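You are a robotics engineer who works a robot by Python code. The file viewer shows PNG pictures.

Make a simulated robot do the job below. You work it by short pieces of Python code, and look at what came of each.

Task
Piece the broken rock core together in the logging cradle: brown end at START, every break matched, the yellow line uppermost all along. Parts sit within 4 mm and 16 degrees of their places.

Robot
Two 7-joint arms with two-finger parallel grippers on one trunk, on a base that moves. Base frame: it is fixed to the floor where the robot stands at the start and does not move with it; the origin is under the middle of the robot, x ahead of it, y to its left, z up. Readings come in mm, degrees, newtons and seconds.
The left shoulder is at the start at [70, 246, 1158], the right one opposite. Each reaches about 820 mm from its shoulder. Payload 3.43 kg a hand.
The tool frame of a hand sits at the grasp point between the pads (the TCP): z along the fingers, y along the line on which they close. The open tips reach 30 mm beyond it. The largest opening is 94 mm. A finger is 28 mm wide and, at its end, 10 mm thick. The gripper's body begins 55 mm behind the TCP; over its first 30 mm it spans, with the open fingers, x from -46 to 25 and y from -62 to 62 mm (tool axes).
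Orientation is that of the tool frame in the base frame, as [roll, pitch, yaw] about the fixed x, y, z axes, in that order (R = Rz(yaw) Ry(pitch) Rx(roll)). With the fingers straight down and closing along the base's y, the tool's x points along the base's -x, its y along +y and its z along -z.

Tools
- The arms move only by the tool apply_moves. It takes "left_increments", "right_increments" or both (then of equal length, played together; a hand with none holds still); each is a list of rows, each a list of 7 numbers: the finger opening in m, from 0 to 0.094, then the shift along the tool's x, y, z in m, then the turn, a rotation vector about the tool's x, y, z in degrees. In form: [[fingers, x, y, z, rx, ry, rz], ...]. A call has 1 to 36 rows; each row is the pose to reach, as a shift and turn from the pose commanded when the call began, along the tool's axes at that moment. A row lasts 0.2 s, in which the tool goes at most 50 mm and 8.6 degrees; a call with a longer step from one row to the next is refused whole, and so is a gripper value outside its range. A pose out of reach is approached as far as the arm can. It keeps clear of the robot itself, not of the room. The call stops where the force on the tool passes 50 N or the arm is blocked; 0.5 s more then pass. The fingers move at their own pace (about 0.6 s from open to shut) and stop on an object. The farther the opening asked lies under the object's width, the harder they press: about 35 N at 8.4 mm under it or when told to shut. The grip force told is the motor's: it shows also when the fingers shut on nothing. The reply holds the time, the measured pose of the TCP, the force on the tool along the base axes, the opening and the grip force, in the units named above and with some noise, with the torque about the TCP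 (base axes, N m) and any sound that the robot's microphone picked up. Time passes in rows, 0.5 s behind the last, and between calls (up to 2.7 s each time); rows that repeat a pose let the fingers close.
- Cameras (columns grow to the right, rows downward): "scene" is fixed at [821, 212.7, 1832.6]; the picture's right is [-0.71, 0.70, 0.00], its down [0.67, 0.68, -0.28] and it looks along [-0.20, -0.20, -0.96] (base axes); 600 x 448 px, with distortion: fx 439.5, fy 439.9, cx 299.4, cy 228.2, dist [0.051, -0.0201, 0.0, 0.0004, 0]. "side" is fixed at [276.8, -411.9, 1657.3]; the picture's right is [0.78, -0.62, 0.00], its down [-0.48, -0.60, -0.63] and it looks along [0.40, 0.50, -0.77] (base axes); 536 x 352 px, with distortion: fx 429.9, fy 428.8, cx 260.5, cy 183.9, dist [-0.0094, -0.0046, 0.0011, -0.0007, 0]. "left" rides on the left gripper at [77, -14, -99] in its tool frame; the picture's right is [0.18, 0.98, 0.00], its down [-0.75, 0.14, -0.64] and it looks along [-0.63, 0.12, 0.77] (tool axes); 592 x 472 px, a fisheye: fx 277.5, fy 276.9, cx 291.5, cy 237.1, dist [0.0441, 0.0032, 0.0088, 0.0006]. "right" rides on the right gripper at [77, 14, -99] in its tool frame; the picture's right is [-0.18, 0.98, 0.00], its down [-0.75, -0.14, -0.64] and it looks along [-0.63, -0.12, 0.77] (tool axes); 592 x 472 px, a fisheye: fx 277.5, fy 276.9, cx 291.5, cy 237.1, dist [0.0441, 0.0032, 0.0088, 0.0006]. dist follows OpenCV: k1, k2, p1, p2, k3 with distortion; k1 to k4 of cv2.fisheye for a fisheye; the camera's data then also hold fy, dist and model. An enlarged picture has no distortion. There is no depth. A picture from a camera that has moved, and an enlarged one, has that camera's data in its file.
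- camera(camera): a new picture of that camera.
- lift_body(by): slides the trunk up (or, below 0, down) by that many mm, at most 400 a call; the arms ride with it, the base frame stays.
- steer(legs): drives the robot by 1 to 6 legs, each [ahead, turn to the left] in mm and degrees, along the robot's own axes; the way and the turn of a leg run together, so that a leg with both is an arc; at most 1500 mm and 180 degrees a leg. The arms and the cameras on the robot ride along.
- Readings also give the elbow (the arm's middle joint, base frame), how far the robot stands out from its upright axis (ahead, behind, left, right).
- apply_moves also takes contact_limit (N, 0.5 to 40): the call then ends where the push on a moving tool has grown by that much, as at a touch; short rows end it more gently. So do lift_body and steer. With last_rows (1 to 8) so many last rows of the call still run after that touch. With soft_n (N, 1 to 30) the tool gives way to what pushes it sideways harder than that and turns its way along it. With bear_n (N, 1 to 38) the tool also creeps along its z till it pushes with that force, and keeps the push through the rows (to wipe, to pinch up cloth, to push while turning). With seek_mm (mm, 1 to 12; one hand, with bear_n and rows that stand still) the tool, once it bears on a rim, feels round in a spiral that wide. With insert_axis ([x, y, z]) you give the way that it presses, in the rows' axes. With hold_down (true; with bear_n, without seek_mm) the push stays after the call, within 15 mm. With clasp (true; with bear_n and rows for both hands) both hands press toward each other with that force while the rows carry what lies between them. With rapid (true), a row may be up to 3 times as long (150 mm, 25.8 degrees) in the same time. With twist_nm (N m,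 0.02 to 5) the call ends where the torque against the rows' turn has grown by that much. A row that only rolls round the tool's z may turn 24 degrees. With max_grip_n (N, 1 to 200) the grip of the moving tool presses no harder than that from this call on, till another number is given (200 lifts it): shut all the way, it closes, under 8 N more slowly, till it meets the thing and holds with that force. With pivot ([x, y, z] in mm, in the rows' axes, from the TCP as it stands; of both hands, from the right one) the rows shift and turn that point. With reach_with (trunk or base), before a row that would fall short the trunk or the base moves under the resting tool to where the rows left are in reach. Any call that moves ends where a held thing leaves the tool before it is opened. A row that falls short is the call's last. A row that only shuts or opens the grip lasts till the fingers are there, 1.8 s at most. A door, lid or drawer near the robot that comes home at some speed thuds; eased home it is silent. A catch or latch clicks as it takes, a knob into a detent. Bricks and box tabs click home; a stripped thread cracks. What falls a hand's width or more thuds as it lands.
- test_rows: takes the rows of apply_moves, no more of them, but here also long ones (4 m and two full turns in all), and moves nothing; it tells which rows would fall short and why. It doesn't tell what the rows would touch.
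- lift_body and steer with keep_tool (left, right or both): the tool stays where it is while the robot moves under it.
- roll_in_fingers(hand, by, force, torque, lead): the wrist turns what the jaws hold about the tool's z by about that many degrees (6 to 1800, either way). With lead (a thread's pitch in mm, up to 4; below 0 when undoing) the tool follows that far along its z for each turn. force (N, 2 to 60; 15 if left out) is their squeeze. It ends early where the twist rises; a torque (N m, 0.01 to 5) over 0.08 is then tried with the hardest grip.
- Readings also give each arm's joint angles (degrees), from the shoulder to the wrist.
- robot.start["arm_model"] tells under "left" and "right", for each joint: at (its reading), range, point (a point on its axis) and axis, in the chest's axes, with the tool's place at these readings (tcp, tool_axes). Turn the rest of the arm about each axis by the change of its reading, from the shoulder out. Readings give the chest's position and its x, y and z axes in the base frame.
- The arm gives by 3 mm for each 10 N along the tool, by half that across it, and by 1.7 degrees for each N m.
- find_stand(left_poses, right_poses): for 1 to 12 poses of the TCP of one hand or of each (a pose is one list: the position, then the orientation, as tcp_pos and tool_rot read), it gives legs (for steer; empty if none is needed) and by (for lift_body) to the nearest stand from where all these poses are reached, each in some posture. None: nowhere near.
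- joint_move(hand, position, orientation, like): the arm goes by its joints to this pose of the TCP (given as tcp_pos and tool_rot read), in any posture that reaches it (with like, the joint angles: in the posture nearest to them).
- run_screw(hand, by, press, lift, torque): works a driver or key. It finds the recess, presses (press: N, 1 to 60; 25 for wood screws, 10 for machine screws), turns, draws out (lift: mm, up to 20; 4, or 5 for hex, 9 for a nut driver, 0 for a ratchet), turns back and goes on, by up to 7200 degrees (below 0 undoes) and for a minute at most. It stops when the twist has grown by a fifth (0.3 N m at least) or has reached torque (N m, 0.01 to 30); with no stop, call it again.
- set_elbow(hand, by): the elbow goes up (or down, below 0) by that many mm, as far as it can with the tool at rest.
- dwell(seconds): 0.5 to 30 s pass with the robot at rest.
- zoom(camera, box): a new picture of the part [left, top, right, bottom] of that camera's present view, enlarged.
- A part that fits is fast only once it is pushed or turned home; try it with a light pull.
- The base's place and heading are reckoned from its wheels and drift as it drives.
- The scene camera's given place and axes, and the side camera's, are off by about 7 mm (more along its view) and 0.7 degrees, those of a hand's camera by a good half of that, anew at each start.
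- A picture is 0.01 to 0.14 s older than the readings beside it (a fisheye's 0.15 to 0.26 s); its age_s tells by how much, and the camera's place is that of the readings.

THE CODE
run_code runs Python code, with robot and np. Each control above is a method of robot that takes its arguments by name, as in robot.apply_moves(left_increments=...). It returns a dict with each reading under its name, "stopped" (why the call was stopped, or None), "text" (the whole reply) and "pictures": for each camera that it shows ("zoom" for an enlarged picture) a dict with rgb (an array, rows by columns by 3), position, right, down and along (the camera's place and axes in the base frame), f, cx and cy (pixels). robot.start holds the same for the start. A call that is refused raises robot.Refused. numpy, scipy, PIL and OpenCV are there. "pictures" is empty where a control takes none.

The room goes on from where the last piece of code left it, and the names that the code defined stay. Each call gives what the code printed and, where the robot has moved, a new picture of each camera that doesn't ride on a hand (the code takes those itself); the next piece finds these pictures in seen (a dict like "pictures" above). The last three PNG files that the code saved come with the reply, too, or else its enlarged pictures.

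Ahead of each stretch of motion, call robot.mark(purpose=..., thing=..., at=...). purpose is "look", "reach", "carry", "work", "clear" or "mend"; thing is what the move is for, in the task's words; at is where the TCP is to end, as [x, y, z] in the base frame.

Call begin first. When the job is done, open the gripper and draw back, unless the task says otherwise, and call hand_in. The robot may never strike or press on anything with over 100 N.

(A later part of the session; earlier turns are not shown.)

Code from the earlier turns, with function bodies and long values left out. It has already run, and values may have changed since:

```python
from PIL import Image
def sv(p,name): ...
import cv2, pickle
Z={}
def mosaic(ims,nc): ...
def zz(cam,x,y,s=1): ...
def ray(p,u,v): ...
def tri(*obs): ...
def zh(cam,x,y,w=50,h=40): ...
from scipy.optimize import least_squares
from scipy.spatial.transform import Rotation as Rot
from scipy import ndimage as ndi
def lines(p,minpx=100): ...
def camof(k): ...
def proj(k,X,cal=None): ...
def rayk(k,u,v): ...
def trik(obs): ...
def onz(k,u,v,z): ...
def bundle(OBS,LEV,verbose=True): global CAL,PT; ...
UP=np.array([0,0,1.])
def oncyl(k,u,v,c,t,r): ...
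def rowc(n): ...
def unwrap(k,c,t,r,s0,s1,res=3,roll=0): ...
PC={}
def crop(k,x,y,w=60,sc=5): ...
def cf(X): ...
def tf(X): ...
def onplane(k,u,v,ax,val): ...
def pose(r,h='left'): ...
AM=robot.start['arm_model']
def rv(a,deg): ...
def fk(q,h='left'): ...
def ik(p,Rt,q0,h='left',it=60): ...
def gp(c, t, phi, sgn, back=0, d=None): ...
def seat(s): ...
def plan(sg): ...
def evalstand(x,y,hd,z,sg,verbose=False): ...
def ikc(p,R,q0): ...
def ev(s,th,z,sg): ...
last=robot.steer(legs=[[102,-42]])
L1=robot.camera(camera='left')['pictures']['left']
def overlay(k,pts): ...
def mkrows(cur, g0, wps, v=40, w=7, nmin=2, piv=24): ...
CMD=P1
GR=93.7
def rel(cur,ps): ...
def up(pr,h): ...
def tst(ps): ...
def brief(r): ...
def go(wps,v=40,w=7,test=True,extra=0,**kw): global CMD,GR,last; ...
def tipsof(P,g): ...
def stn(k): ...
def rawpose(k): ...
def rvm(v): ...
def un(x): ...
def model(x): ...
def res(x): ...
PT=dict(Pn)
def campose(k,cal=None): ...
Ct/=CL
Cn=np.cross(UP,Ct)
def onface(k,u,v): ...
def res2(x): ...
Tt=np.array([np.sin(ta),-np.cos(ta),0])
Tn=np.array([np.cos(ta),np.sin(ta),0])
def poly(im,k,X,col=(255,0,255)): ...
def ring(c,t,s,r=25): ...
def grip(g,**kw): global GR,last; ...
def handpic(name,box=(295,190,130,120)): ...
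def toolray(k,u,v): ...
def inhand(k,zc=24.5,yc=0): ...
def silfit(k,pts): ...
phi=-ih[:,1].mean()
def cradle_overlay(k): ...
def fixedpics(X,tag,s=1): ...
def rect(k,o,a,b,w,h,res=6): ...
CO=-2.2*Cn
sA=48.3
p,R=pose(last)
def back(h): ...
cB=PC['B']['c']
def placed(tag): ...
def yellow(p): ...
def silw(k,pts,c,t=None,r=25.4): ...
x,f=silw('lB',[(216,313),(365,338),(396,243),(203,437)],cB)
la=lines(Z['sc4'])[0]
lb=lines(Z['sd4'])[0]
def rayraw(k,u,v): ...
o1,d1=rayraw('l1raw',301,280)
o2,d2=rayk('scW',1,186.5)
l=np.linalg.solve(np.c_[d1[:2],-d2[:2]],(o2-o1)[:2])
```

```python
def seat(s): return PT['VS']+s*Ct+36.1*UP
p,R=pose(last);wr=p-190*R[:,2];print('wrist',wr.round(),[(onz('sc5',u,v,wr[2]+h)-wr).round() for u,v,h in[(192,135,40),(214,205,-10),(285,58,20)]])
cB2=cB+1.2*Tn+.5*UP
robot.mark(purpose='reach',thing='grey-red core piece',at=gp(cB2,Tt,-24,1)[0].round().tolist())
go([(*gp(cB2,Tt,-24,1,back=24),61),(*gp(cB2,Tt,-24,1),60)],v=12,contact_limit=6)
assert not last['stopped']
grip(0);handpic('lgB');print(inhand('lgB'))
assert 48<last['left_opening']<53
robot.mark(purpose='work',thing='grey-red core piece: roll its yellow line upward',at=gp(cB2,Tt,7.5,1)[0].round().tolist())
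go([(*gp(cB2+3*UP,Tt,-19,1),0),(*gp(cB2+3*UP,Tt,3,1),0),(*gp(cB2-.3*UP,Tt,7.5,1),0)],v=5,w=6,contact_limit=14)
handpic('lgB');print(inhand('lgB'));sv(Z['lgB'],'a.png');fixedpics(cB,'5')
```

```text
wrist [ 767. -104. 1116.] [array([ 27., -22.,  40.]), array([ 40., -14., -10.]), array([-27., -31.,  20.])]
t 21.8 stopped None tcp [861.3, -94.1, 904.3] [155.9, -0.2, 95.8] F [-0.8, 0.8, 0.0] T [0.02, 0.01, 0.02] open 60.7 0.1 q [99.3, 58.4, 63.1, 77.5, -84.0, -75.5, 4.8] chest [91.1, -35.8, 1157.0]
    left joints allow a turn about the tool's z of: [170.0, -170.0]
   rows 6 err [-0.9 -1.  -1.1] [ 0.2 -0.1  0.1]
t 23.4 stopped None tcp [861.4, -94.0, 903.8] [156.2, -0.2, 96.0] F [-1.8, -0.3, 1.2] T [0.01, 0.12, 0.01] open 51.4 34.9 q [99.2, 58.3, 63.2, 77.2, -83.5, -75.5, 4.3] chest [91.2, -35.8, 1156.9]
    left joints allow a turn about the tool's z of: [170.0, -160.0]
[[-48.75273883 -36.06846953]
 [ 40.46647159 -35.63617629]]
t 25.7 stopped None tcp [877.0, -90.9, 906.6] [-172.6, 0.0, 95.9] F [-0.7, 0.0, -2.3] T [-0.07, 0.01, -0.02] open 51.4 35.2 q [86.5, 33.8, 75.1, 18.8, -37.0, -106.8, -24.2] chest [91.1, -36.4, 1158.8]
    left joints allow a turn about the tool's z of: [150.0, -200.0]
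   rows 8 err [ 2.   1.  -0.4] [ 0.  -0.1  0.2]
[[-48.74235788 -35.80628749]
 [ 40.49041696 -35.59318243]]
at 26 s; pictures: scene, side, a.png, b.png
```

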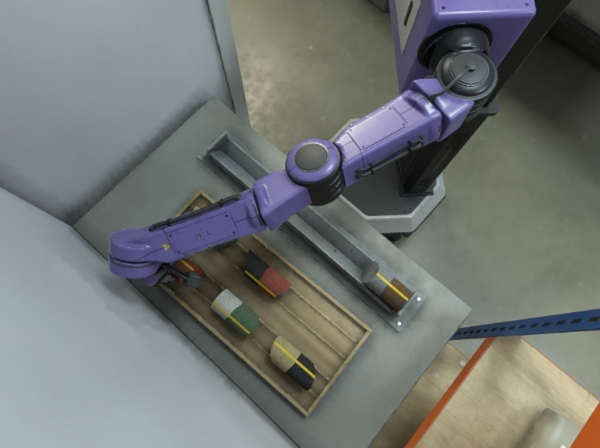

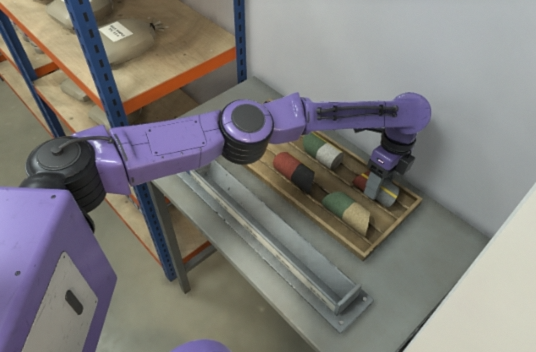

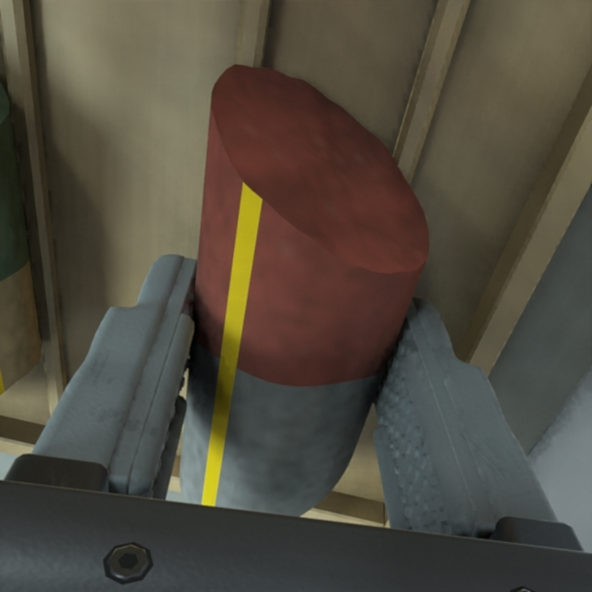

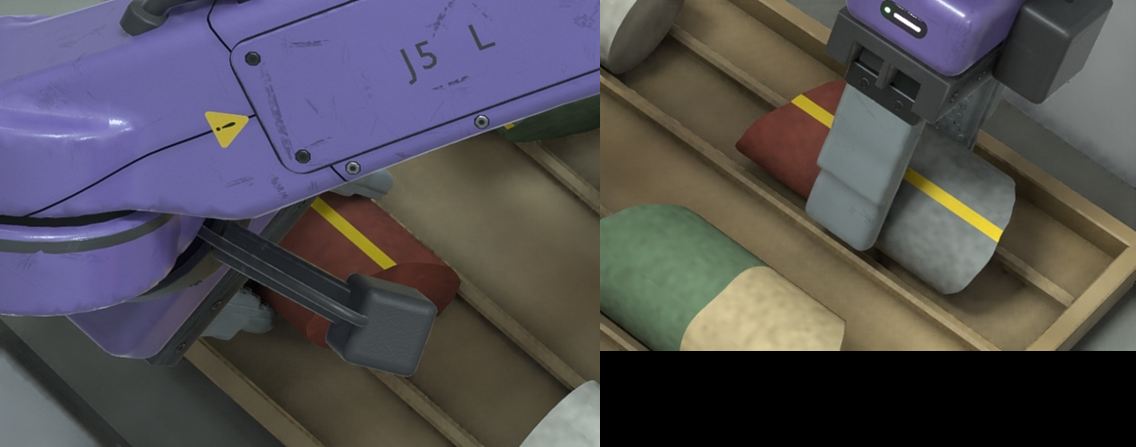

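```python
cB3=cB+2.7*Tn+1.2*UP-1.5*Tt
robot.mark(purpose='reach',thing='grey-red core piece',at=gp(cB3,Tt,-24,1)[0].round().tolist())
grip(61)
go([(*gp(cB3,Tt,-24,1),61)],w=7,contact_limit=6)
assert not last['stopped']
grip(0);handpic('lgB')
def inhand(k,zc=24.,yc=0.3):
    L=max(lines(Z[k]),key=lambda l:l[2]);out=[]
    for u,v in L[:2]:
        o,d=toolray(k,u,v);O=np.array([o[1]-yc,o[2]-zc]);Dd=d[1:];a=Dd@Dd;b=O@Dd;l=(-b-np.sqrt(b*b-a*(O@O-25.7**2)))/a;X=o+l*d
        out.append((X[0],np.degrees(np.arctan2(X[1]-yc,zc-X[2]))))
    return np.array(sorted(out))
print(inhand('lgB'),inhand('lpA2'));sv(Z['lgB'],'a.png');fixedpics(cB,'5')
def flippath(c,ph0,ph1,sg,s_end,way,hend=14):
    # lift, then turn end for end on the way to the cradle
    a0=np.degrees(np.arctan2(Tt[1],Tt[0]));a1=np.degrees(np.arctan2(Ct[1],Ct[0]))+180*way
    e=seat(s_end);W=[(*gp(c+25*UP+np.tan(np.radians(ph0))*12*Tn,Tt,ph0*.95,sg),0)]
    top=c+64*UP+np.tan(np.radians(ph0))*25*Tn*(ph0<0);e2=e+62*UP+12*Ct+6*Cn
    for f,g in[(0,.03),(.27,.2),(.52,.5),(.78,.8),(1,.98)]:
        a=np.radians(a0+(a1-a0)*g);t=np.array([np.cos(a),np.sin(a),0])
        ph=ph0*max(0,.7-f*1.7)-ph1*max(0,2*f-1)
        W.append((*gp(top+(e2-top)*f+8*np.sin(np.pi*f)*UP,t,ph,sg),0))
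    W.append((*gp(e+hend*UP,Ct,ph1,-sg),0));return W
for way in(1,-1):
    rows=mkrows(CMD,0,flippath(cB3,-24,-4,1,142,way),30,8);print(way,len(rows),robot.test_rows(left_increments=rows)['text'])
```

```text
t 27.2 stopped None tcp [875.8, -92.6, 906.3] [-172.6, 0.0, 96.0] F [0.7, -0.5, 0.7] T [0.01, 0.02, 0.01] open 60.9 0.0 q [86.5, 34.1, 75.0, 19.4, -37.1, -106.6, -24.0] chest [90.8, -36.6, 1158.8]
    left joints allow a turn about the tool's z of: [150.0, -200.0]
t 29.2 stopped None tcp [863.3, -91.8, 905.2] [155.8, 0.2, 95.9] F [0.2, -0.8, -0.3] T [0.01, 0.04, -0.03] open 60.9 0.0 q [101.2, 58.3, 60.8, 77.4, -83.0, -74.4, 4.0] chest [90.8, -36.5, 1156.9]
    left joints allow a turn about the tool's z of: [170.0, -170.0]
   rows 7 err [-0.2 -0.3 -0.9] [-0.2 -0.2  0.2]
t 30.2 stopped None tcp [862.9, -91.8, 904.7] [155.8, 0.1, 95.9] F [0.4, 0.5, -0.6] T [0.03, -0.04, 0.0] open 50.7 35.0 q [101.2, 58.2, 60.7, 77.5, -83.1, -74.4, 4.2] chest [90.6, -36.5, 1156.9]
    left joints allow a turn about the tool's z of: [170.0, -170.0]
[[-41.94964991 -12.55334068]
 [ 39.54879336 -12.15531064]] [[-34.93154951  -5.92992179]
 [ 45.55009982  -5.5466466 ]]
1 28 every row is in reach
-1 28 left hand would fall short: row 26 (row 26: joint 4 at its end (1 is at the shoulder); short by 18.0 mm and 251.0 degrees; another posture of the arm reaches the last pose; with reach_with the robot looks for a place from which the rows are in reach)
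at 30 s; pictures: scene, side, a.png, b.png
```

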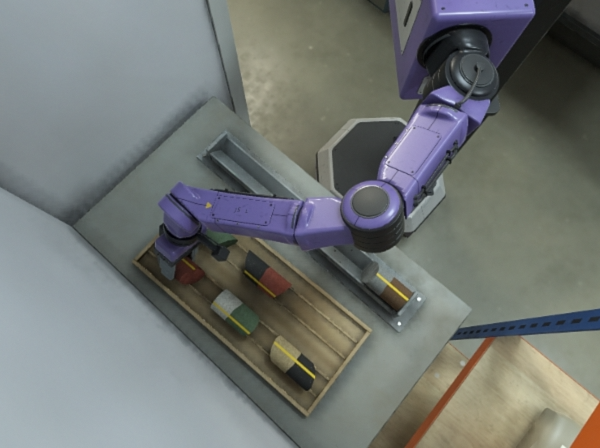

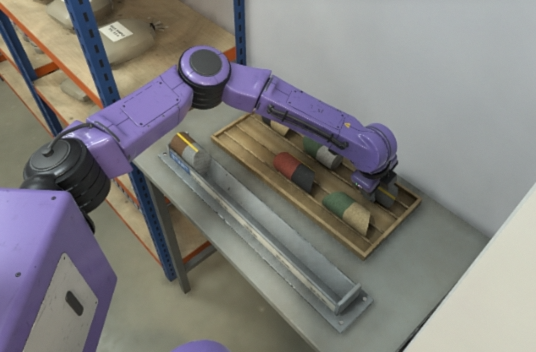

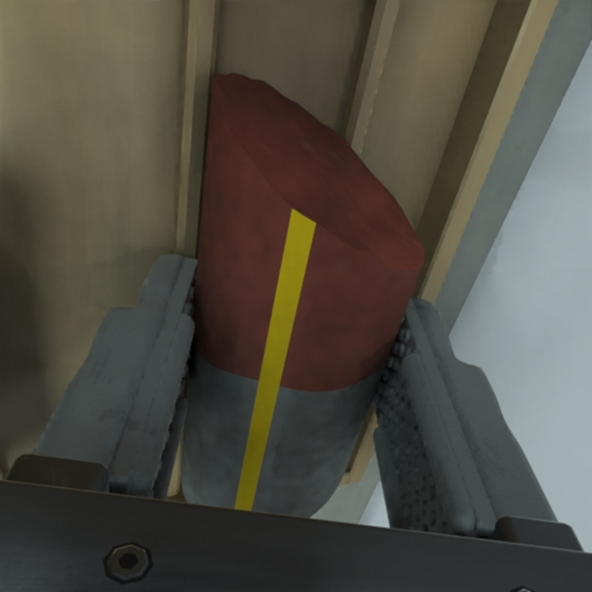

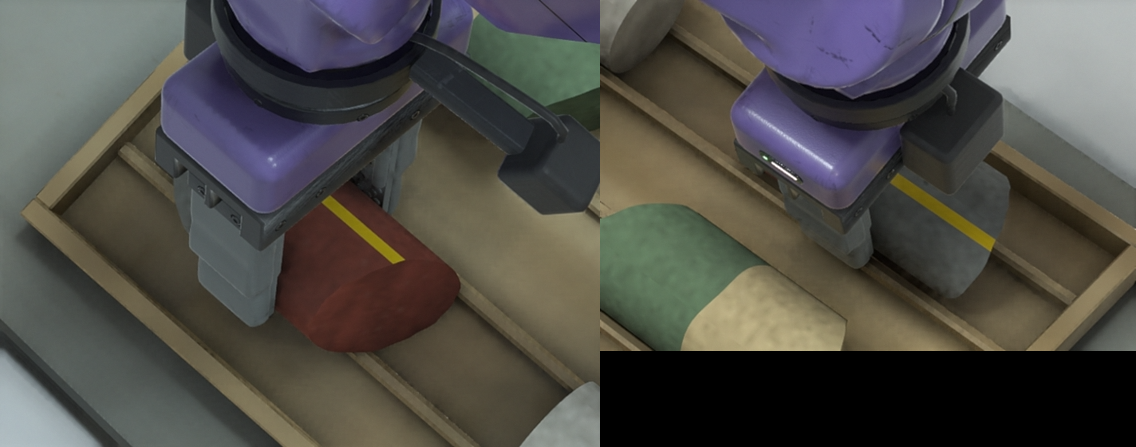

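```python
sB=82.6+0.5+(95.0-39.5)
phi=-8
W=flippath(cB3,-24,phi,1,sB+5,1,hend=13);W=[(p-1.5*Cn*(i>3),R,g) for i,(p,R,g) in enumerate(W)]
rows=np.array(mkrows(CMD,0,W,30,8));print(np.linalg.norm(rows[:,4:],axis=1).round(),np.linalg.norm(np.diff(rows[:,4:],axis=0),axis=1).max())
assert np.linalg.norm(np.diff(rows[:,4:],axis=0),axis=1).max()<12
robot.mark(purpose='carry',thing='grey-red core piece',at=gp(seat(sB),Ct,phi,-1)[0].round().tolist())
go(W,v=30,w=8)
handpic('lpB',(295,170,150,140));print(inhand('lpB'),last['left_elbow'])
Image.fromarray(cv2.resize(cradle_overlay('lpB'),None,fx=1.5,fy=1.5)).save('a.png');fixedpics(seat(110),'4')
p,R=pose(last);print(cf(p+R@[0,0,24]))
```

```text
[  0.   2.   7.  14.  22.  29.  37.  44.  51.  59.  66.  74.  82.  89.
  97. 104. 112. 120. 127. 135. 143. 150. 158. 165. 173. 177. 178. 178.] 8.18685132903385
t 36.5 stopped None tcp [592.3, 162.4, 937.0] [-172.1, 0.0, -86.4] F [-0.4, 0.6, -3.7] T [0.0, 0.03, 0.01] open 50.7 35.5 q [86.1, 134.6, 85.3, 141.2, -72.5, -93.7, 171.4] chest [91.1, -35.0, 1157.5]
    left joints allow a turn about the tool's z of: [360.0, 0.0]
   rows 28 err [ 0.7 -1.1 -1. ] [-0.   0.1 -0.1]
[[-41.34816453 -12.72208867]
 [ 39.63460835 -12.24946651]] [322.2, 389.2, 1166.3]
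[144.7  -0.9  48.1]
at 36 s; pictures: scene, side, a.png, b.png
```

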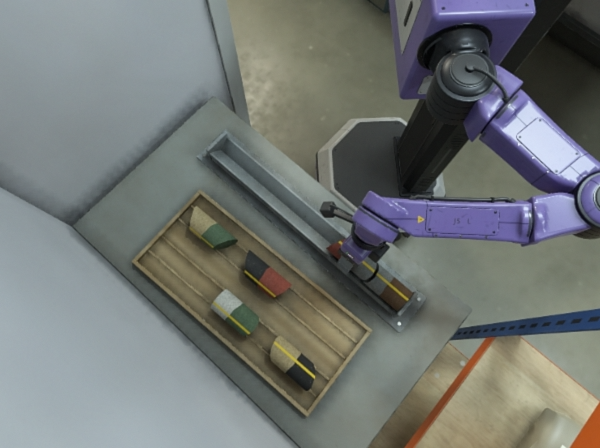

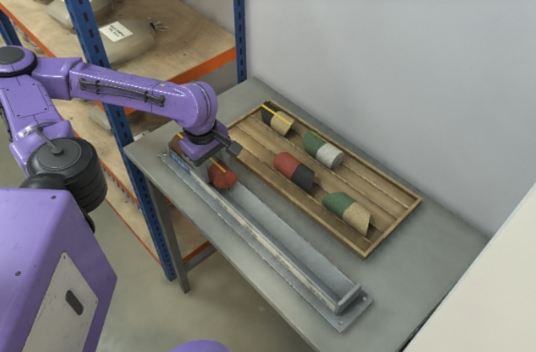

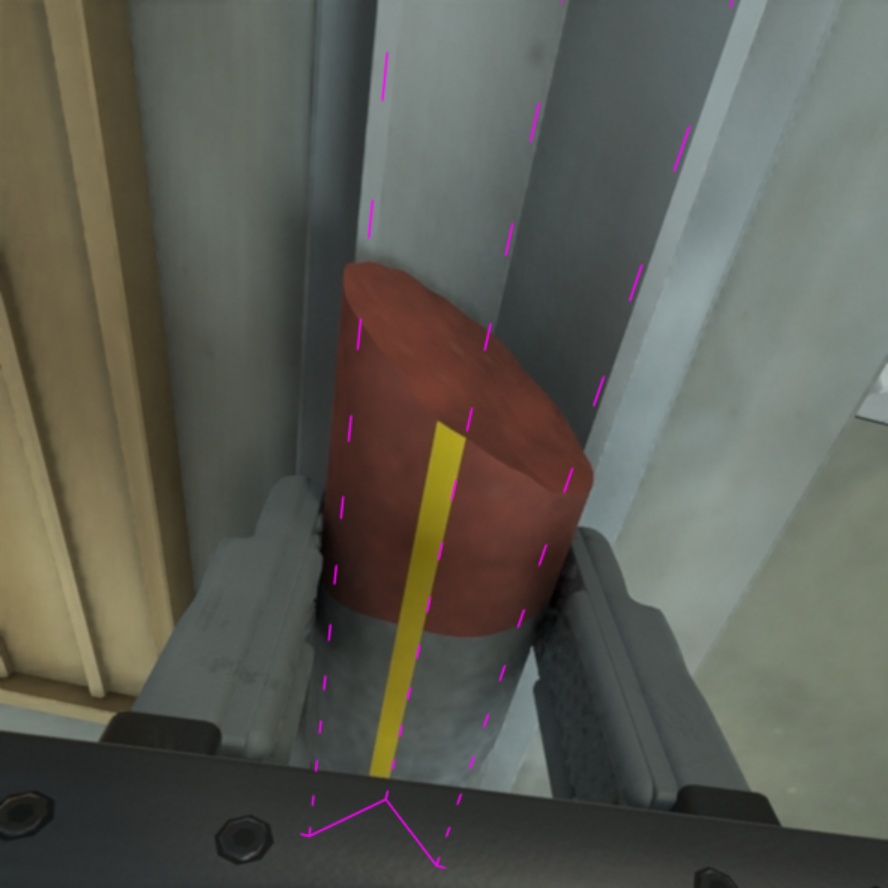

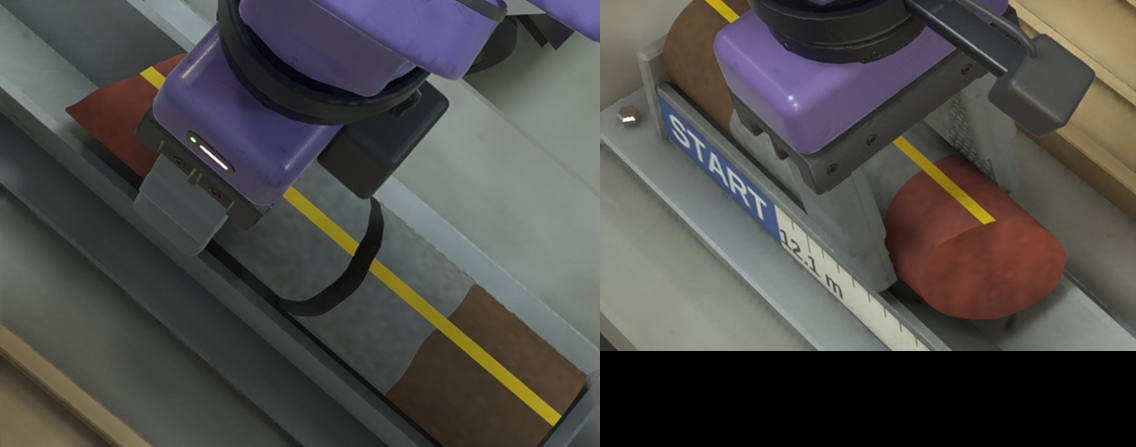

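```python
ls=lines(Z['sc4'],40);ld=lines(Z['sd4'],40);print(ls,ld)
red_sc=min(ls,key=lambda l:l[0][0])[0];red_sd=max(ld,key=lambda l:l[1][0])[1]
X,e=trik([('sc4',*red_sc),('sd4',*red_sd)]);print(cf(X),e)
for l in ls: print([cf(onz('sc4',*q,X[2])) for q in l[:2]],[cf(onz('sc4',*q,PT['VS'][2]+62)) for q in l[:2]])
def rims(k,s0,s1):
    # brightness profile across the cradle at rim height
    im=rect(k,PT['VS']+25.9*UP+s0*Ct-40*Cn,Cn,Ct,80,s1-s0,10).astype(float).mean((0,2));g=np.abs(ndi.gaussian_filter1d(im,2,order=1));x=np.arange(800)/10-40
    from scipy.signal import find_peaks
    i=find_peaks(g,height=.6)[0];return [(round(x[j],1),round(g[j],1)) for j in i]
print(np.array(rims('lpB',215,240)).tolist())
```

```text
[(array([144.8,  70.7]), array([161.3,  83.1]), np.float64(12.9)), (array([286.8, 190.8]), array([355.5, 249.9]), np.float64(11.9)), (array([370.2, 262.5]), array([557.8, 421.6]), np.float64(13.8))] [(array([108.3,  -0.9]), array([135.4,  18. ]), np.float64(10.8)), (array([296.2, 138.3]), array([389.7, 221.8]), np.float64(10.1))]
[184.2   2.   73.3] [0.1, 0.1]
[array([184.2,   1.9,  73.3]), array([177. ,   1.5,  73.3])] [array([185.1,  -0.9,  62. ]), array([177.9,  -1.4,  62. ])]
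[array([120.5,   1.8,  73.3]), array([90. ,  2. , 73.3])] [array([120.6,  -1. ,  62. ]), array([89.8, -0.8, 62. ])]
[array([83.5,  2.1, 73.3]), array([ 2.7,  2.1, 73.3])] [array([83.2, -0.8, 62. ]), array([ 1.4, -0.8, 62. ])]
[[-31.0, 3.3], [-27.1, 7.9], [-1.7, 3.3], [24.4, 0.6], [28.2, 7.8], [37.2, 1.1], [38.0, 1.3], [38.8, 1.4]]
at 36 s; pictures: none, as the robot has not moved
```

```python
sB=138.0
go([(*gp(seat(sB+.5)-1.5*Cn+4*UP,Ct,phi,-1),0),(*gp(seat(sB)-1.5*Cn-1*UP,Ct,phi,-1),0)],v=3.5,contact_limit=5,extra=1)
p,R=pose(last);print(cf(p+R@[0,0,24]))
fixedpics(seat(110),'4')
def topline(k):
    for l in lines(Z[k],40):
        a=[cf(onz(k,*q,PT['VS'][2]+62))[:2].tolist() for q in l[:2]]
        if abs(a[0][1])<25: print(k,sorted(a))
topline('sc4');topline('sd4')
```

```text
t 38.6 stopped stopped in row 8 (left hand): the force on the tool changed by as much as was asked; the commanded pose now lies on the row's line, as far along as the tool got tcp [592.2, 169.4, 926.5] [-172.0, 0.1, -86.4] F [-0.3, -0.6, -2.7] T [0.08, 0.04, 0.02] open 50.7 35.2 q [86.2, 135.1, 82.9, 140.6, -75.1, -91.7, 169.7] chest [90.8, -35.2, 1157.4]
    left joints allow a turn about the tool's z of: [350.0, 0.0]
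    stopped in row 8 (left hand): the force on the tool changed by as much as was asked; the commanded pose now lies on the row's line, as far along as the tool got
   rows 8 err [0.9 0.3 2.5] [ 0.1  0.  -0.1]
[137.7  -0.5  37.6]
sc4 [[170.7, 2.0], [178.6, 2.2]]
sc4 [[84.0, 2.4], [114.1, 2.2]]
sc4 [[1.4, -0.8], [83.2, -0.8]]
sd4 [[6.9, -1.5], [27.3, -0.1]]
sd4 [[122.0, 2.8], [178.2, 2.8]]
at 39 s; pictures: scene, side, b.png
```

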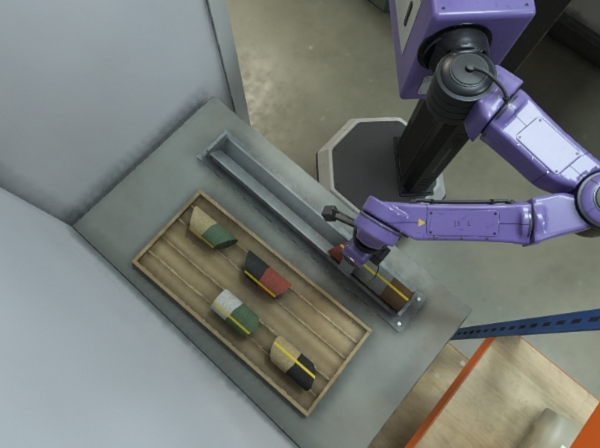

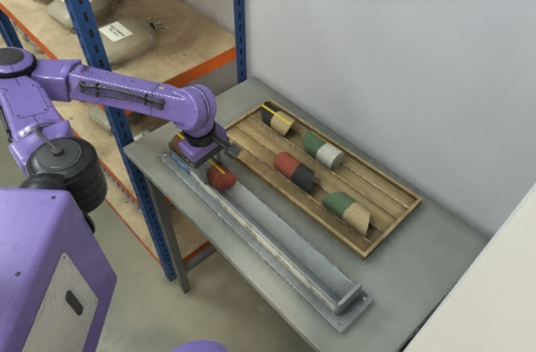

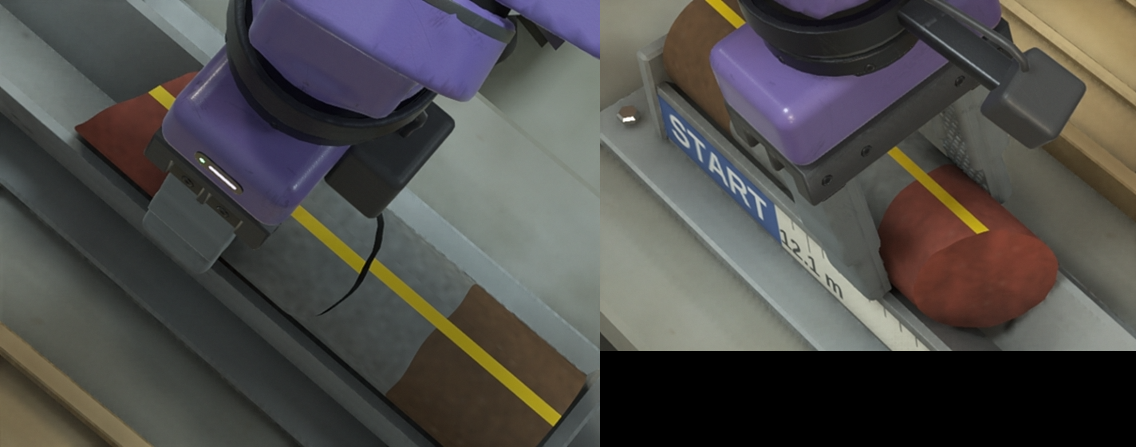

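```python
cC=PC['C']['c'];cD=PC['D']['c'];cE=PC['E']['c'];cF=PC['F']['c']
robot.mark(purpose='clear',thing='grey-red core piece',at=CMD[0].round().tolist())
grip(62)
W=[(*back(38),62),(*gp(seat(185)+62*UP+75*Cn,Ct,5,-1),63),(*gp(cC+20*UP,Tt,20,-1,back=40),64),(*gp(cC,Tt,22,-1,back=40),64)]
seq=[w[:2] for w in W]+[gp(cC,Tt,22,-1),gp(cC,Tt,-8,-1),gp(cC,Tt,15,-1),up(gp(cC,Tt,12,-1),50),up(gp(seat(235),Ct,0,-1),45),gp(seat(225),Ct,0,-1),up(gp(seat(225),Ct,0,-1),45),gp(cD,Tt,-15,-1,back=60),gp(cD,Tt,-15,-1),gp(cD,Tt,-15,-1,back=60),up(gp(seat(325),Ct,0,-1),45),gp(seat(317),Ct,0,-1),up(gp(seat(325),Ct,0,-1),45),gp(cE,Tt,22,-1,back=60),gp(cE,Tt,22,-1),gp(cE,Tt,-23,-1)]
t=robot.test_rows(left_increments=rel(CMD,seq))['text'];print(t)
if 'every row' in t:
    robot.mark(purpose='reach',thing='red-black core piece',at=gp(cC,Tt,22,-1)[0].round().tolist())
    go(W,v=32);handpic('lC',(295,170,130,120));sv(Z['lC'],'a.png');print(lines(Z['lC']),last['left_elbow'])
fixedpics(seat(110),'4');topline('sc4');topline('sd4')
```

```text
t 39.1 stopped None tcp [592.4, 169.5, 926.5] [-172.0, 0.1, -86.3] F [0.0, -0.2, 0.6] T [-0.01, -0.02, -0.03] open 61.6 0.0 q [86.2, 135.1, 82.9, 140.5, -75.1, -91.6, 169.7] chest [90.7, -35.2, 1157.5]
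    left joints allow a turn about the tool's z of: [350.0, 0.0]
left hand would fall short: row 3, 4, 5, 6, 7, 9 (row 3: joint 3, 7 at its end (1 is at the shoulder); short by 70.0 mm and 8.0 degrees; another posture of the arm reaches the last pose; with reach_with the robot looks for a place from which the rows are in reach)
sc4 [[170.9, 1.1], [178.3, 1.2]]
sc4 [[83.9, 1.0], [114.0, 1.0]]
sc4 [[1.4, -0.8], [83.2, -0.8]]
sd4 [[6.9, -1.5], [27.1, -0.1]]
sd4 [[122.1, 1.1], [178.9, 1.2]]
at 39 s; pictures: scene, side, b.png
```

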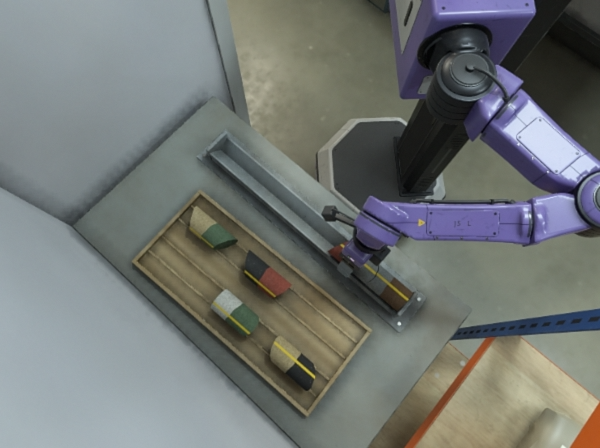

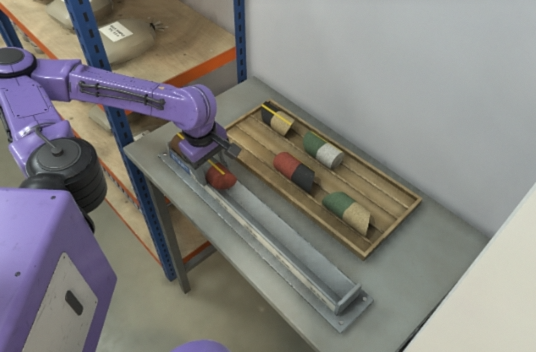

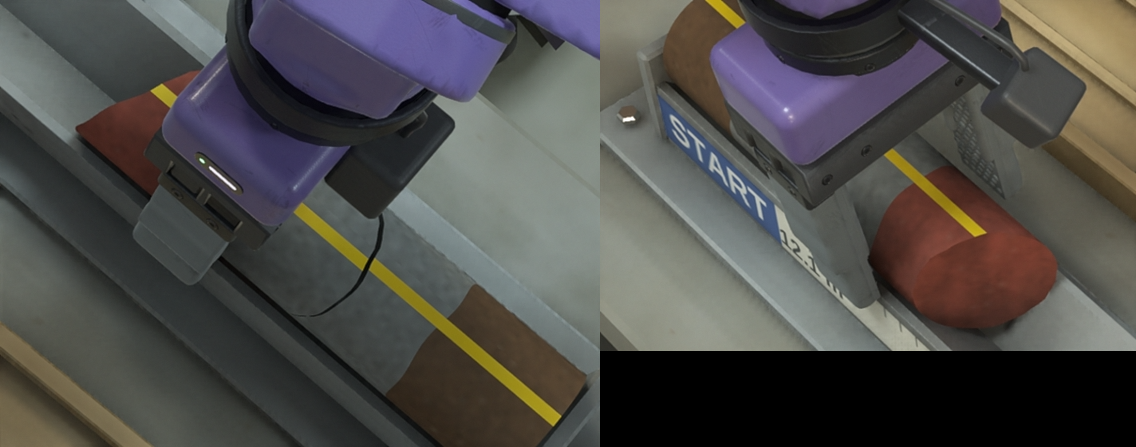

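```python
def T(W,v=32,w=7):
    rows=mkrows(CMD,GR,W,v,w);print(len(rows),robot.test_rows(left_increments=rows)['text'])
T(W);T(W,20,4)
W2=[(*back(38),62),(*gp(cC+65*UP-50*Tn,Tt,-8,-1),63),(*gp(cC+15*UP,Tt,8,-1,back=40),64),(*gp(cC,Tt,22,-1,back=40),64)]
T(W2);T(W2,20,4)
tst([w[:2] for w in W2]+seq[4:])
ob=np.array(last['chest position']);Rb=np.array(last['chest axes']).T
qn=np.array(last['left_joint angles']);x,R,P,A=fk(qn);print(Rb@x+ob,last['left_tcp_pos'])
def scan(p,R,q0,j2s):
    lo,hi=np.array(AM['left']['range']).T;q=np.array(q0,float)
    for j2 in j2s:
        def r(q):
            x,Rq,P,A=fk(q);return np.r_[Rb.T@(p-ob)-x,200*Rot.from_matrix(Rb.T@R@Rq.T).as_rotvec(),q[1]-j2]
        s=least_squares(r,q);q=s.x;print(q.round(),round(s.cost,1),(Rb@fk(q)[2][3]+ob).round())
scan(*gp(cC,Tt,22,-1,back=40),[90,90,80,80,-50,-120,180],[90,80,70,60,50,40,30])
scan(*back(38),qn,[135,120,100,80,60,40,20])
```

```text
11 left hand would fall short: row 8, 9, 10, 11 (row 8: joint 3, 7 at its end (1 is at the shoulder); short by 31.0 mm and 3.0 degrees; another posture of the arm reaches the last pose; with reach_with the robot looks for a place from which the rows are in reach)
17 left hand would fall short: row 12, 13, 14, 15, 16, 17 (row 12: joint 3, 7 at its end (1 is at the shoulder); short by 18.0 mm and 2.0 degrees; another posture of the arm reaches the last pose; with reach_with the robot looks for a place from which the rows are in reach)
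14 left hand would fall short: row 7, 8, 9, 10, 11, 12, 13, 14 (row 7: joint 3, 7 at its end (1 is at the shoulder); short by 5.0 mm and 0.0 degrees; another posture of the arm reaches the last pose; with reach_with the robot looks for a place from which the rows are in reach)
21 left hand would fall short: row 11, 12, 13, 14, 15, 16, 17, 18, 19, 20, 21 (row 11: joint 3, 7 at its end (1 is at the shoulder); short by 19.0 mm and 0.0 degrees; another posture of the arm reaches the last pose; with reach_with the robot looks for a place from which the rows are in reach)
left hand would fall short: row 2, 3, 4, 5, 6, 7, 9 (row 2: joint 3, 7 at its end (1 is at the shoulder); short by 24.0 mm and 0.0 degrees; another posture of the arm reaches the last pose; with reach_with the robot looks for a place from which the rows are in reach)
[592.44311944 168.60719515 926.88223631] [592.4, 169.5, 926.5]
[  85.   77.   90.   71.  -31. -125.  176.] 94.2 [ 562.  242. 1149.]
[  85.   76.   90.   70.  -30. -126.  177.] 8.8 [ 564.  238. 1149.]
[  47.   70.  142.   69.  -33. -146.  192.] 0.0 [ 561.  231. 1096.]
[  37.   62.  164.   69.  -16. -180.  222.] 1.2 [ 557.  213. 1059.]
[  36.   61.  165.   69.  -17. -180.  222.] 63.0 [ 556.  212. 1056.]
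[  36.   60.  167.   69.  -18. -180.  221.] 218.0 [ 556.  211. 1053.]
[  35.   59.  168.   69.  -19. -180.  221.] 465.7 [ 555.  209. 1049.]
[  88.  137.   90.  142.  -66. -100.  172.] 2.0 [ 313.  392. 1164.]
[  88.  135.   90.  141.  -65. -102.  174.] 130.1 [ 321.  392. 1164.]
[  88.  133.   90.  140.  -64. -104.  176.] 611.9 [ 332.  391. 1163.]
[  88.  131.   90.  140.  -63. -106.  178.] 1450.6 [ 343.  390. 1162.]
[  88.  129.   90.  139.  -62. -108.  180.] 2647.3 [ 353.  388. 1162.]
[  88.  127.   90.  138.  -61. -109.  182.] 4203.4 [ 363.  387. 1162.]
[  88.  125.   90.  137.  -60. -111.  184.] 6119.9 [ 373.  384. 1162.]
at 39 s; pictures: scene, side
```

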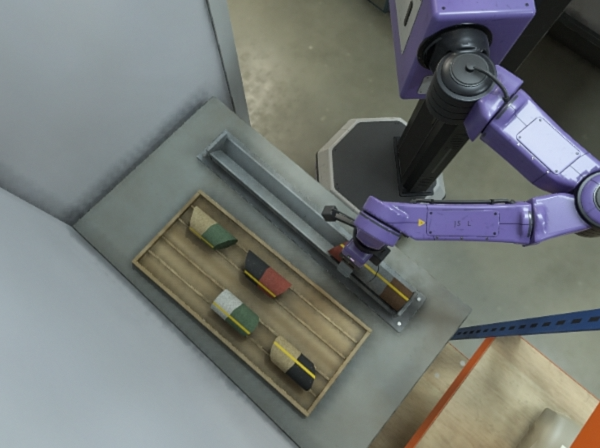

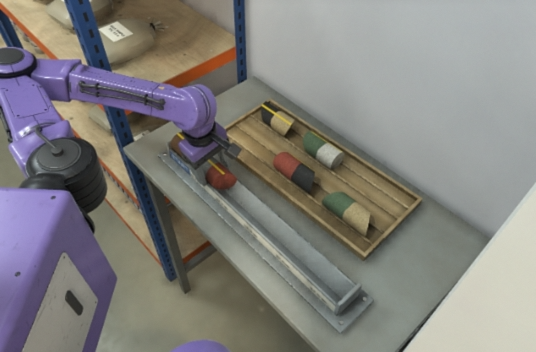

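```python
def tdir(a): a=np.radians(a)+np.arctan2(Tt[1],Tt[0]);return np.array([np.cos(a),np.sin(a),0])
unw=[back(38),gp(seat(175)+65*UP+55*Cn,tdir(120),0,1),gp(seat(210)+62*UP+115*Cn,tdir(60),5,1),gp(cC+20*UP,Tt,20,1,back=40)]
sq=unw+[gp(cC,Tt,22,1),gp(cC,Tt,-8,1),gp(cC,Tt,15,1),up(gp(seat(235),Ct,0,1),45),gp(seat(225),Ct,0,1),gp(cD,Tt,-15,1,back=60),gp(cD,Tt,-15,1),up(gp(seat(325),Ct,0,1),45),gp(seat(317),Ct,0,1),gp(cE,Tt,22,1,back=60),gp(cE,Tt,22,1),gp(cE,Tt,-23,1),gp(cE,Tt,20,1),up(gp(cE,Tt,15,1),60)]
for way in(1,-1):
    tst(sq+[gp(cE+70*UP-50*Tn,tdir(60*way),5,1),gp(cE+75*UP-110*Tn,tdir(120*way),0,1),up(gp(seat(425),Ct,0,-1),55),gp(seat(410),Ct,0,-1),up(gp(seat(410),Ct,0,-1),45),gp(cF,Tt,5,-1,back=50),gp(cF,Tt,8,-1),gp(cF,Tt,-22,-1),gp(cF,Tt,0,-1,back=60),up(gp(seat(490),Ct,0,-1),45),gp(seat(500),Ct,0,-1)])
def swivel(p,R,q0,zs):
    q=np.array(q0,float)
    for z in zs:
        def r(q):
            x,Rq,P,A=fk(q);return np.r_[Rb.T@(p-ob)-x,200*Rot.from_matrix(Rb.T@R@Rq.T).as_rotvec(),.3*(P[3,2]-z)]
        s=least_squares(r,q);q=s.x;print(z,q.round(),round(s.cost,1),(Rb@fk(q)[2][3]+ob).round())
swivel(*back(38),qn,[0,50,100,150,200,240,255])
swivel(*gp(cC,Tt,22,-1,back=40),[85,76,90,70,-30,-126,177],[0,40,80,120,140])
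```

```text
every row is in reach
left hand would fall short: row 19, 20, 21 (row 19: the arm would meet the robot's body; short by 11.0 mm and 59.0 degrees; another posture of the arm reaches the last pose; with reach_with the robot looks for a place from which the rows are in reach)
0 [  90.  137.   89.  142.  -66. -101.  173.] 0.0 [ 311.  392. 1157.]
50 [ 76. 138.  97. 142. -66. -90. 168.] 0.0 [ 313.  388. 1207.]
100 [ 62. 140. 104. 142. -65. -78. 164.] 0.0 [ 318.  374. 1257.]
150 [ 48. 143. 111. 142. -64. -65. 158.] 0.0 [ 325.  350. 1307.]
200 [ 34. 148. 117. 142. -59. -52. 151.] 0.0 [ 337.  310. 1357.]
240 [ 21. 155. 121. 142. -51. -39. 140.] 0.0 [ 351.  260. 1397.]
255 [ 15. 158. 122. 142. -44. -33. 132.] 0.0 [ 358.  232. 1412.]
0 [  93.   75.   79.   69.  -29. -124.  174.] 0.0 [ 565.  236. 1157.]
40 [ 121.   70.   40.   69.  -22. -112.  165.] 0.0 [ 568.  225. 1197.]
80 [ 133.   61.   14.   69.  -12. -102.  154.] 0.0 [ 569.  201. 1237.]
120 [135.  45.  -7.  69.   8. -93. 138.] 0.0 [ 569.  147. 1277.]
140 [130.  31. -24.  69.  30. -90. 124.] 1.8 [ 565.   86. 1292.]
at 39 s; pictures: scene, side
```

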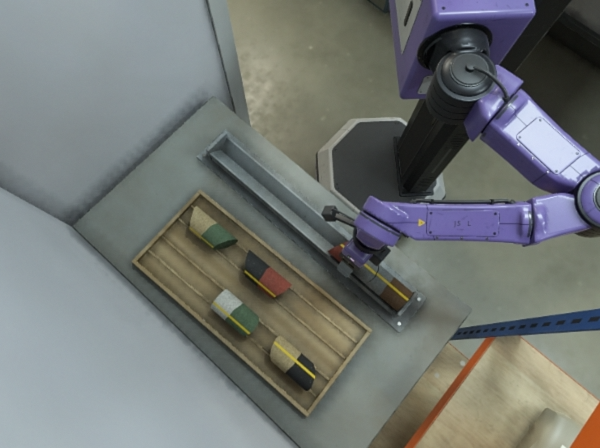

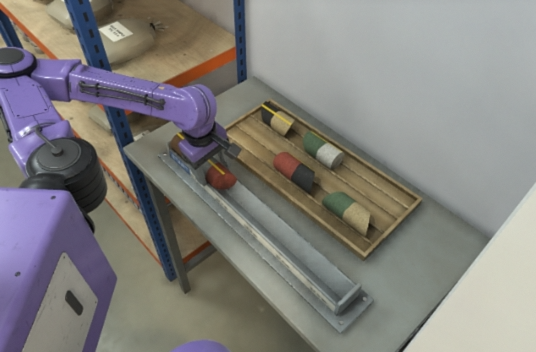

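```python
W=[(*back(36),62),(*gp(seat(165)+62*UP+40*Cn,tdir(135),2,1),63),(*gp(seat(210)+72*UP+125*Cn,tdir(55),8,1),64),(*gp(cC+12*UP,tdir(6),20,1,back=42),64),(*gp(cC,Tt,22,1,back=40),64)]
robot.mark(purpose='reach',thing='red-black core piece',at=gp(cC,Tt,22,1)[0].round().tolist())
rows=np.array(mkrows(CMD,GR,W,30,8));assert np.linalg.norm(np.diff(rows[:,4:],axis=0),axis=1).max()<14
go(W,v=30,w=8);handpic('lC',(295,170,130,120));sv(Z['lC'],'a.png');print(lines(Z['lC']),last['left_elbow'])
fixedpics(seat(130),'4');topline('sc4');topline('sd4')
```

```text
t 44.9 stopped None tcp [782.6, 60.1, 941.7] [-158.1, -0.1, 95.7] F [-0.1, 0.2, -0.1] T [-0.04, 0.0, -0.01] open 64.5 0.1 q [95.2, 75.2, 76.1, 69.1, -28.9, -122.7, -6.1] chest [90.7, -34.7, 1158.6]
    left joints allow a turn about the tool's z of: [170.0, -180.0]
   rows 26 err [-0.3 -0.9 -0.6] [ 0.1 -0.1 -0. ]
[(array([297.7, 454.5]), array([371. , 180.7]), np.float64(14.5)), (array([581.1, 554.8]), array([591.8, 537.1]), np.float64(7.1))] [562.7, 234.3, 1162.4]
sc4 [[164.1, 0.6], [179.3, 1.4]]
sc4 [[150.4, 1.1], [155.3, -1.0]]
sc4 [[9.5, -0.9], [54.5, -0.6]]
sd4 [[30.8, -0.8], [82.4, -0.4]]
sd4 [[83.4, 1.1], [178.8, 1.2]]
at 45 s; pictures: scene, side, a.png, b.png
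```

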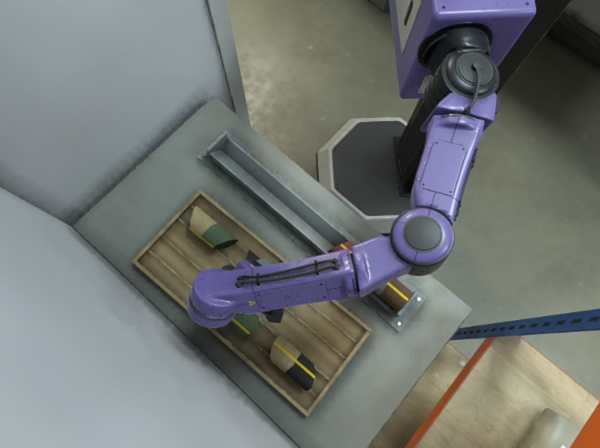

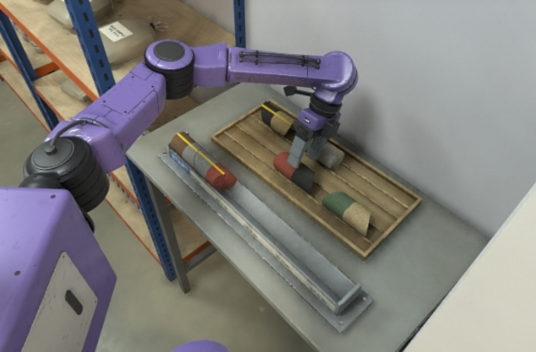

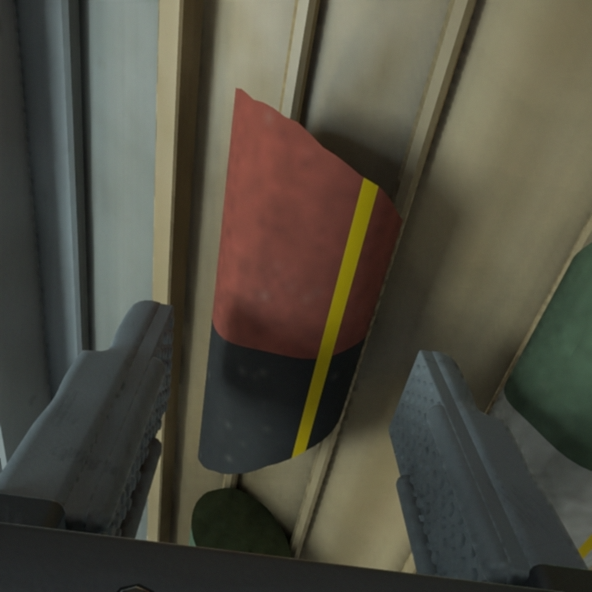

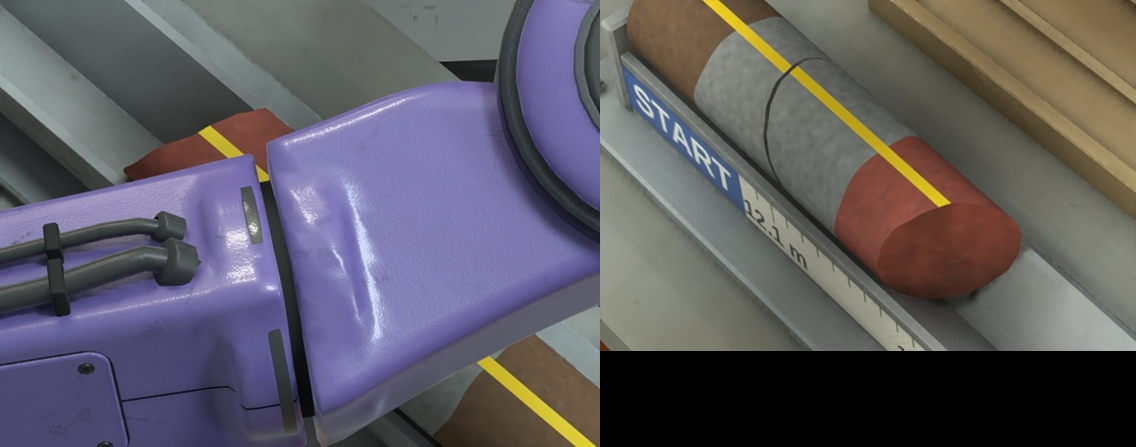

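```python
x,f=silw('lC',[(235,95),(212,323),(199,455),(402,222),(365,340)],cC,r=25.5);print(x,f)
print([oncyl('lC',*p,cC+x[0]*Tn,Tt,25.7) for p in[(371,180.7),(297.7,454.5)]])
assert abs(x[0])<4 and abs(x[1])<3
cC2=cC+x[0]*Tn+1*UP
robot.mark(purpose='reach',thing='red-black core piece',at=gp(cC2,Tt,22,1)[0].round().tolist())
go([(*gp(cC2,Tt,22,1,back=24),61),(*gp(cC2,Tt,22,1),61)],v=12,contact_limit=6)
assert not last['stopped']
grip(0);handpic('lgC');print(inhand('lgC'))
assert 48<last['left_opening']<53
p,R=pose(last);print(tf(p+24*R[:,2]))
robot.mark(purpose='work',thing='red-black core piece: roll its yellow line upward',at=gp(cC2,Tt,-9,1)[0].round().tolist())
go([(*gp(cC2+3*UP,Tt,17,1),0),(*gp(cC2+3*UP,Tt,-4,1),0),(*gp(cC2-.6*UP,Tt,-9,1),0)],v=5,w=6,contact_limit=14)
p,R=pose(last);print(tf(p+24*R[:,2]))
assert not last['stopped']
grip(61);handpic('lgC');sv(Z['lgC'],'a.png');print(inhand('lgC'));fixedpics(cC,'5')
```

```text
[ 0.14778237 -0.79914084] [-0.1869912  -0.02992829 -0.00924567 -0.06316316 -0.1419621  -0.23974225]
[(np.float64(-47.642717070350095), np.float64(45.20879669180632)), (np.float64(37.40336715645515), np.float64(43.81183802451009))]
t 47.1 stopped None tcp [768.8, 57.5, 906.3] [-158.1, -0.1, 95.8] F [-0.2, 0.0, 0.3] T [-0.01, 0.01, 0.01] open 61.5 0.0 q [92.0, 76.5, 74.4, 72.8, -32.9, -114.4, -9.8] chest [90.7, -34.6, 1158.6]
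    left joints allow a turn about the tool's z of: [160.0, -190.0]
   rows 6 err [ 0.7 -2.   0.1] [ 0.1 -0.1  0.1]
t 48.1 stopped None tcp [768.5, 57.4, 906.2] [-158.0, -0.2, 95.6] F [-1.0, 0.0, 0.6] T [0.0, 0.01, -0.01] open 50.7 34.7 q [92.1, 76.5, 74.3, 72.8, -32.8, -114.4, -9.9] chest [90.6, -34.7, 1158.6]
    left joints allow a turn about the tool's z of: [160.0, -190.0]
[[ 3.44850733 22.16228072]
 [49.63739682 22.27798487]]
[-56.9   0.3   1. ]
t 50.2 stopped None tcp [754.7, 55.9, 907.2] [171.1, -0.1, 95.8] F [1.1, 0.8, -2.5] T [0.1, -0.02, -0.01] open 50.7 34.6 q [95.2, 92.9, 74.8, 105.6, -74.0, -91.1, -0.6] chest [91.2, -34.6, 1158.7]
    left joints allow a turn about the tool's z of: [170.0, -170.0]
   rows 8 err [-0.8 -2.4  0.1] [0.1 0.1 0.1]
[-56.7  -0.9   0.5]
t 51.0 stopped None tcp [754.8, 57.3, 906.0] [170.8, 0.2, 95.7] F [-0.2, -0.7, -0.8] T [-0.01, 0.0, 0.03] open 60.8 0.1 q [95.2, 93.2, 74.7, 105.9, -74.6, -90.3, -0.7] chest [90.9, -34.6, 1158.7]
    left joints allow a turn about the tool's z of: [170.0, -170.0]
[[-33.85615852  24.77348231]
 [ 50.13669407  25.81902575]]
at 51 s; pictures: scene, side, a.png, b.png
```

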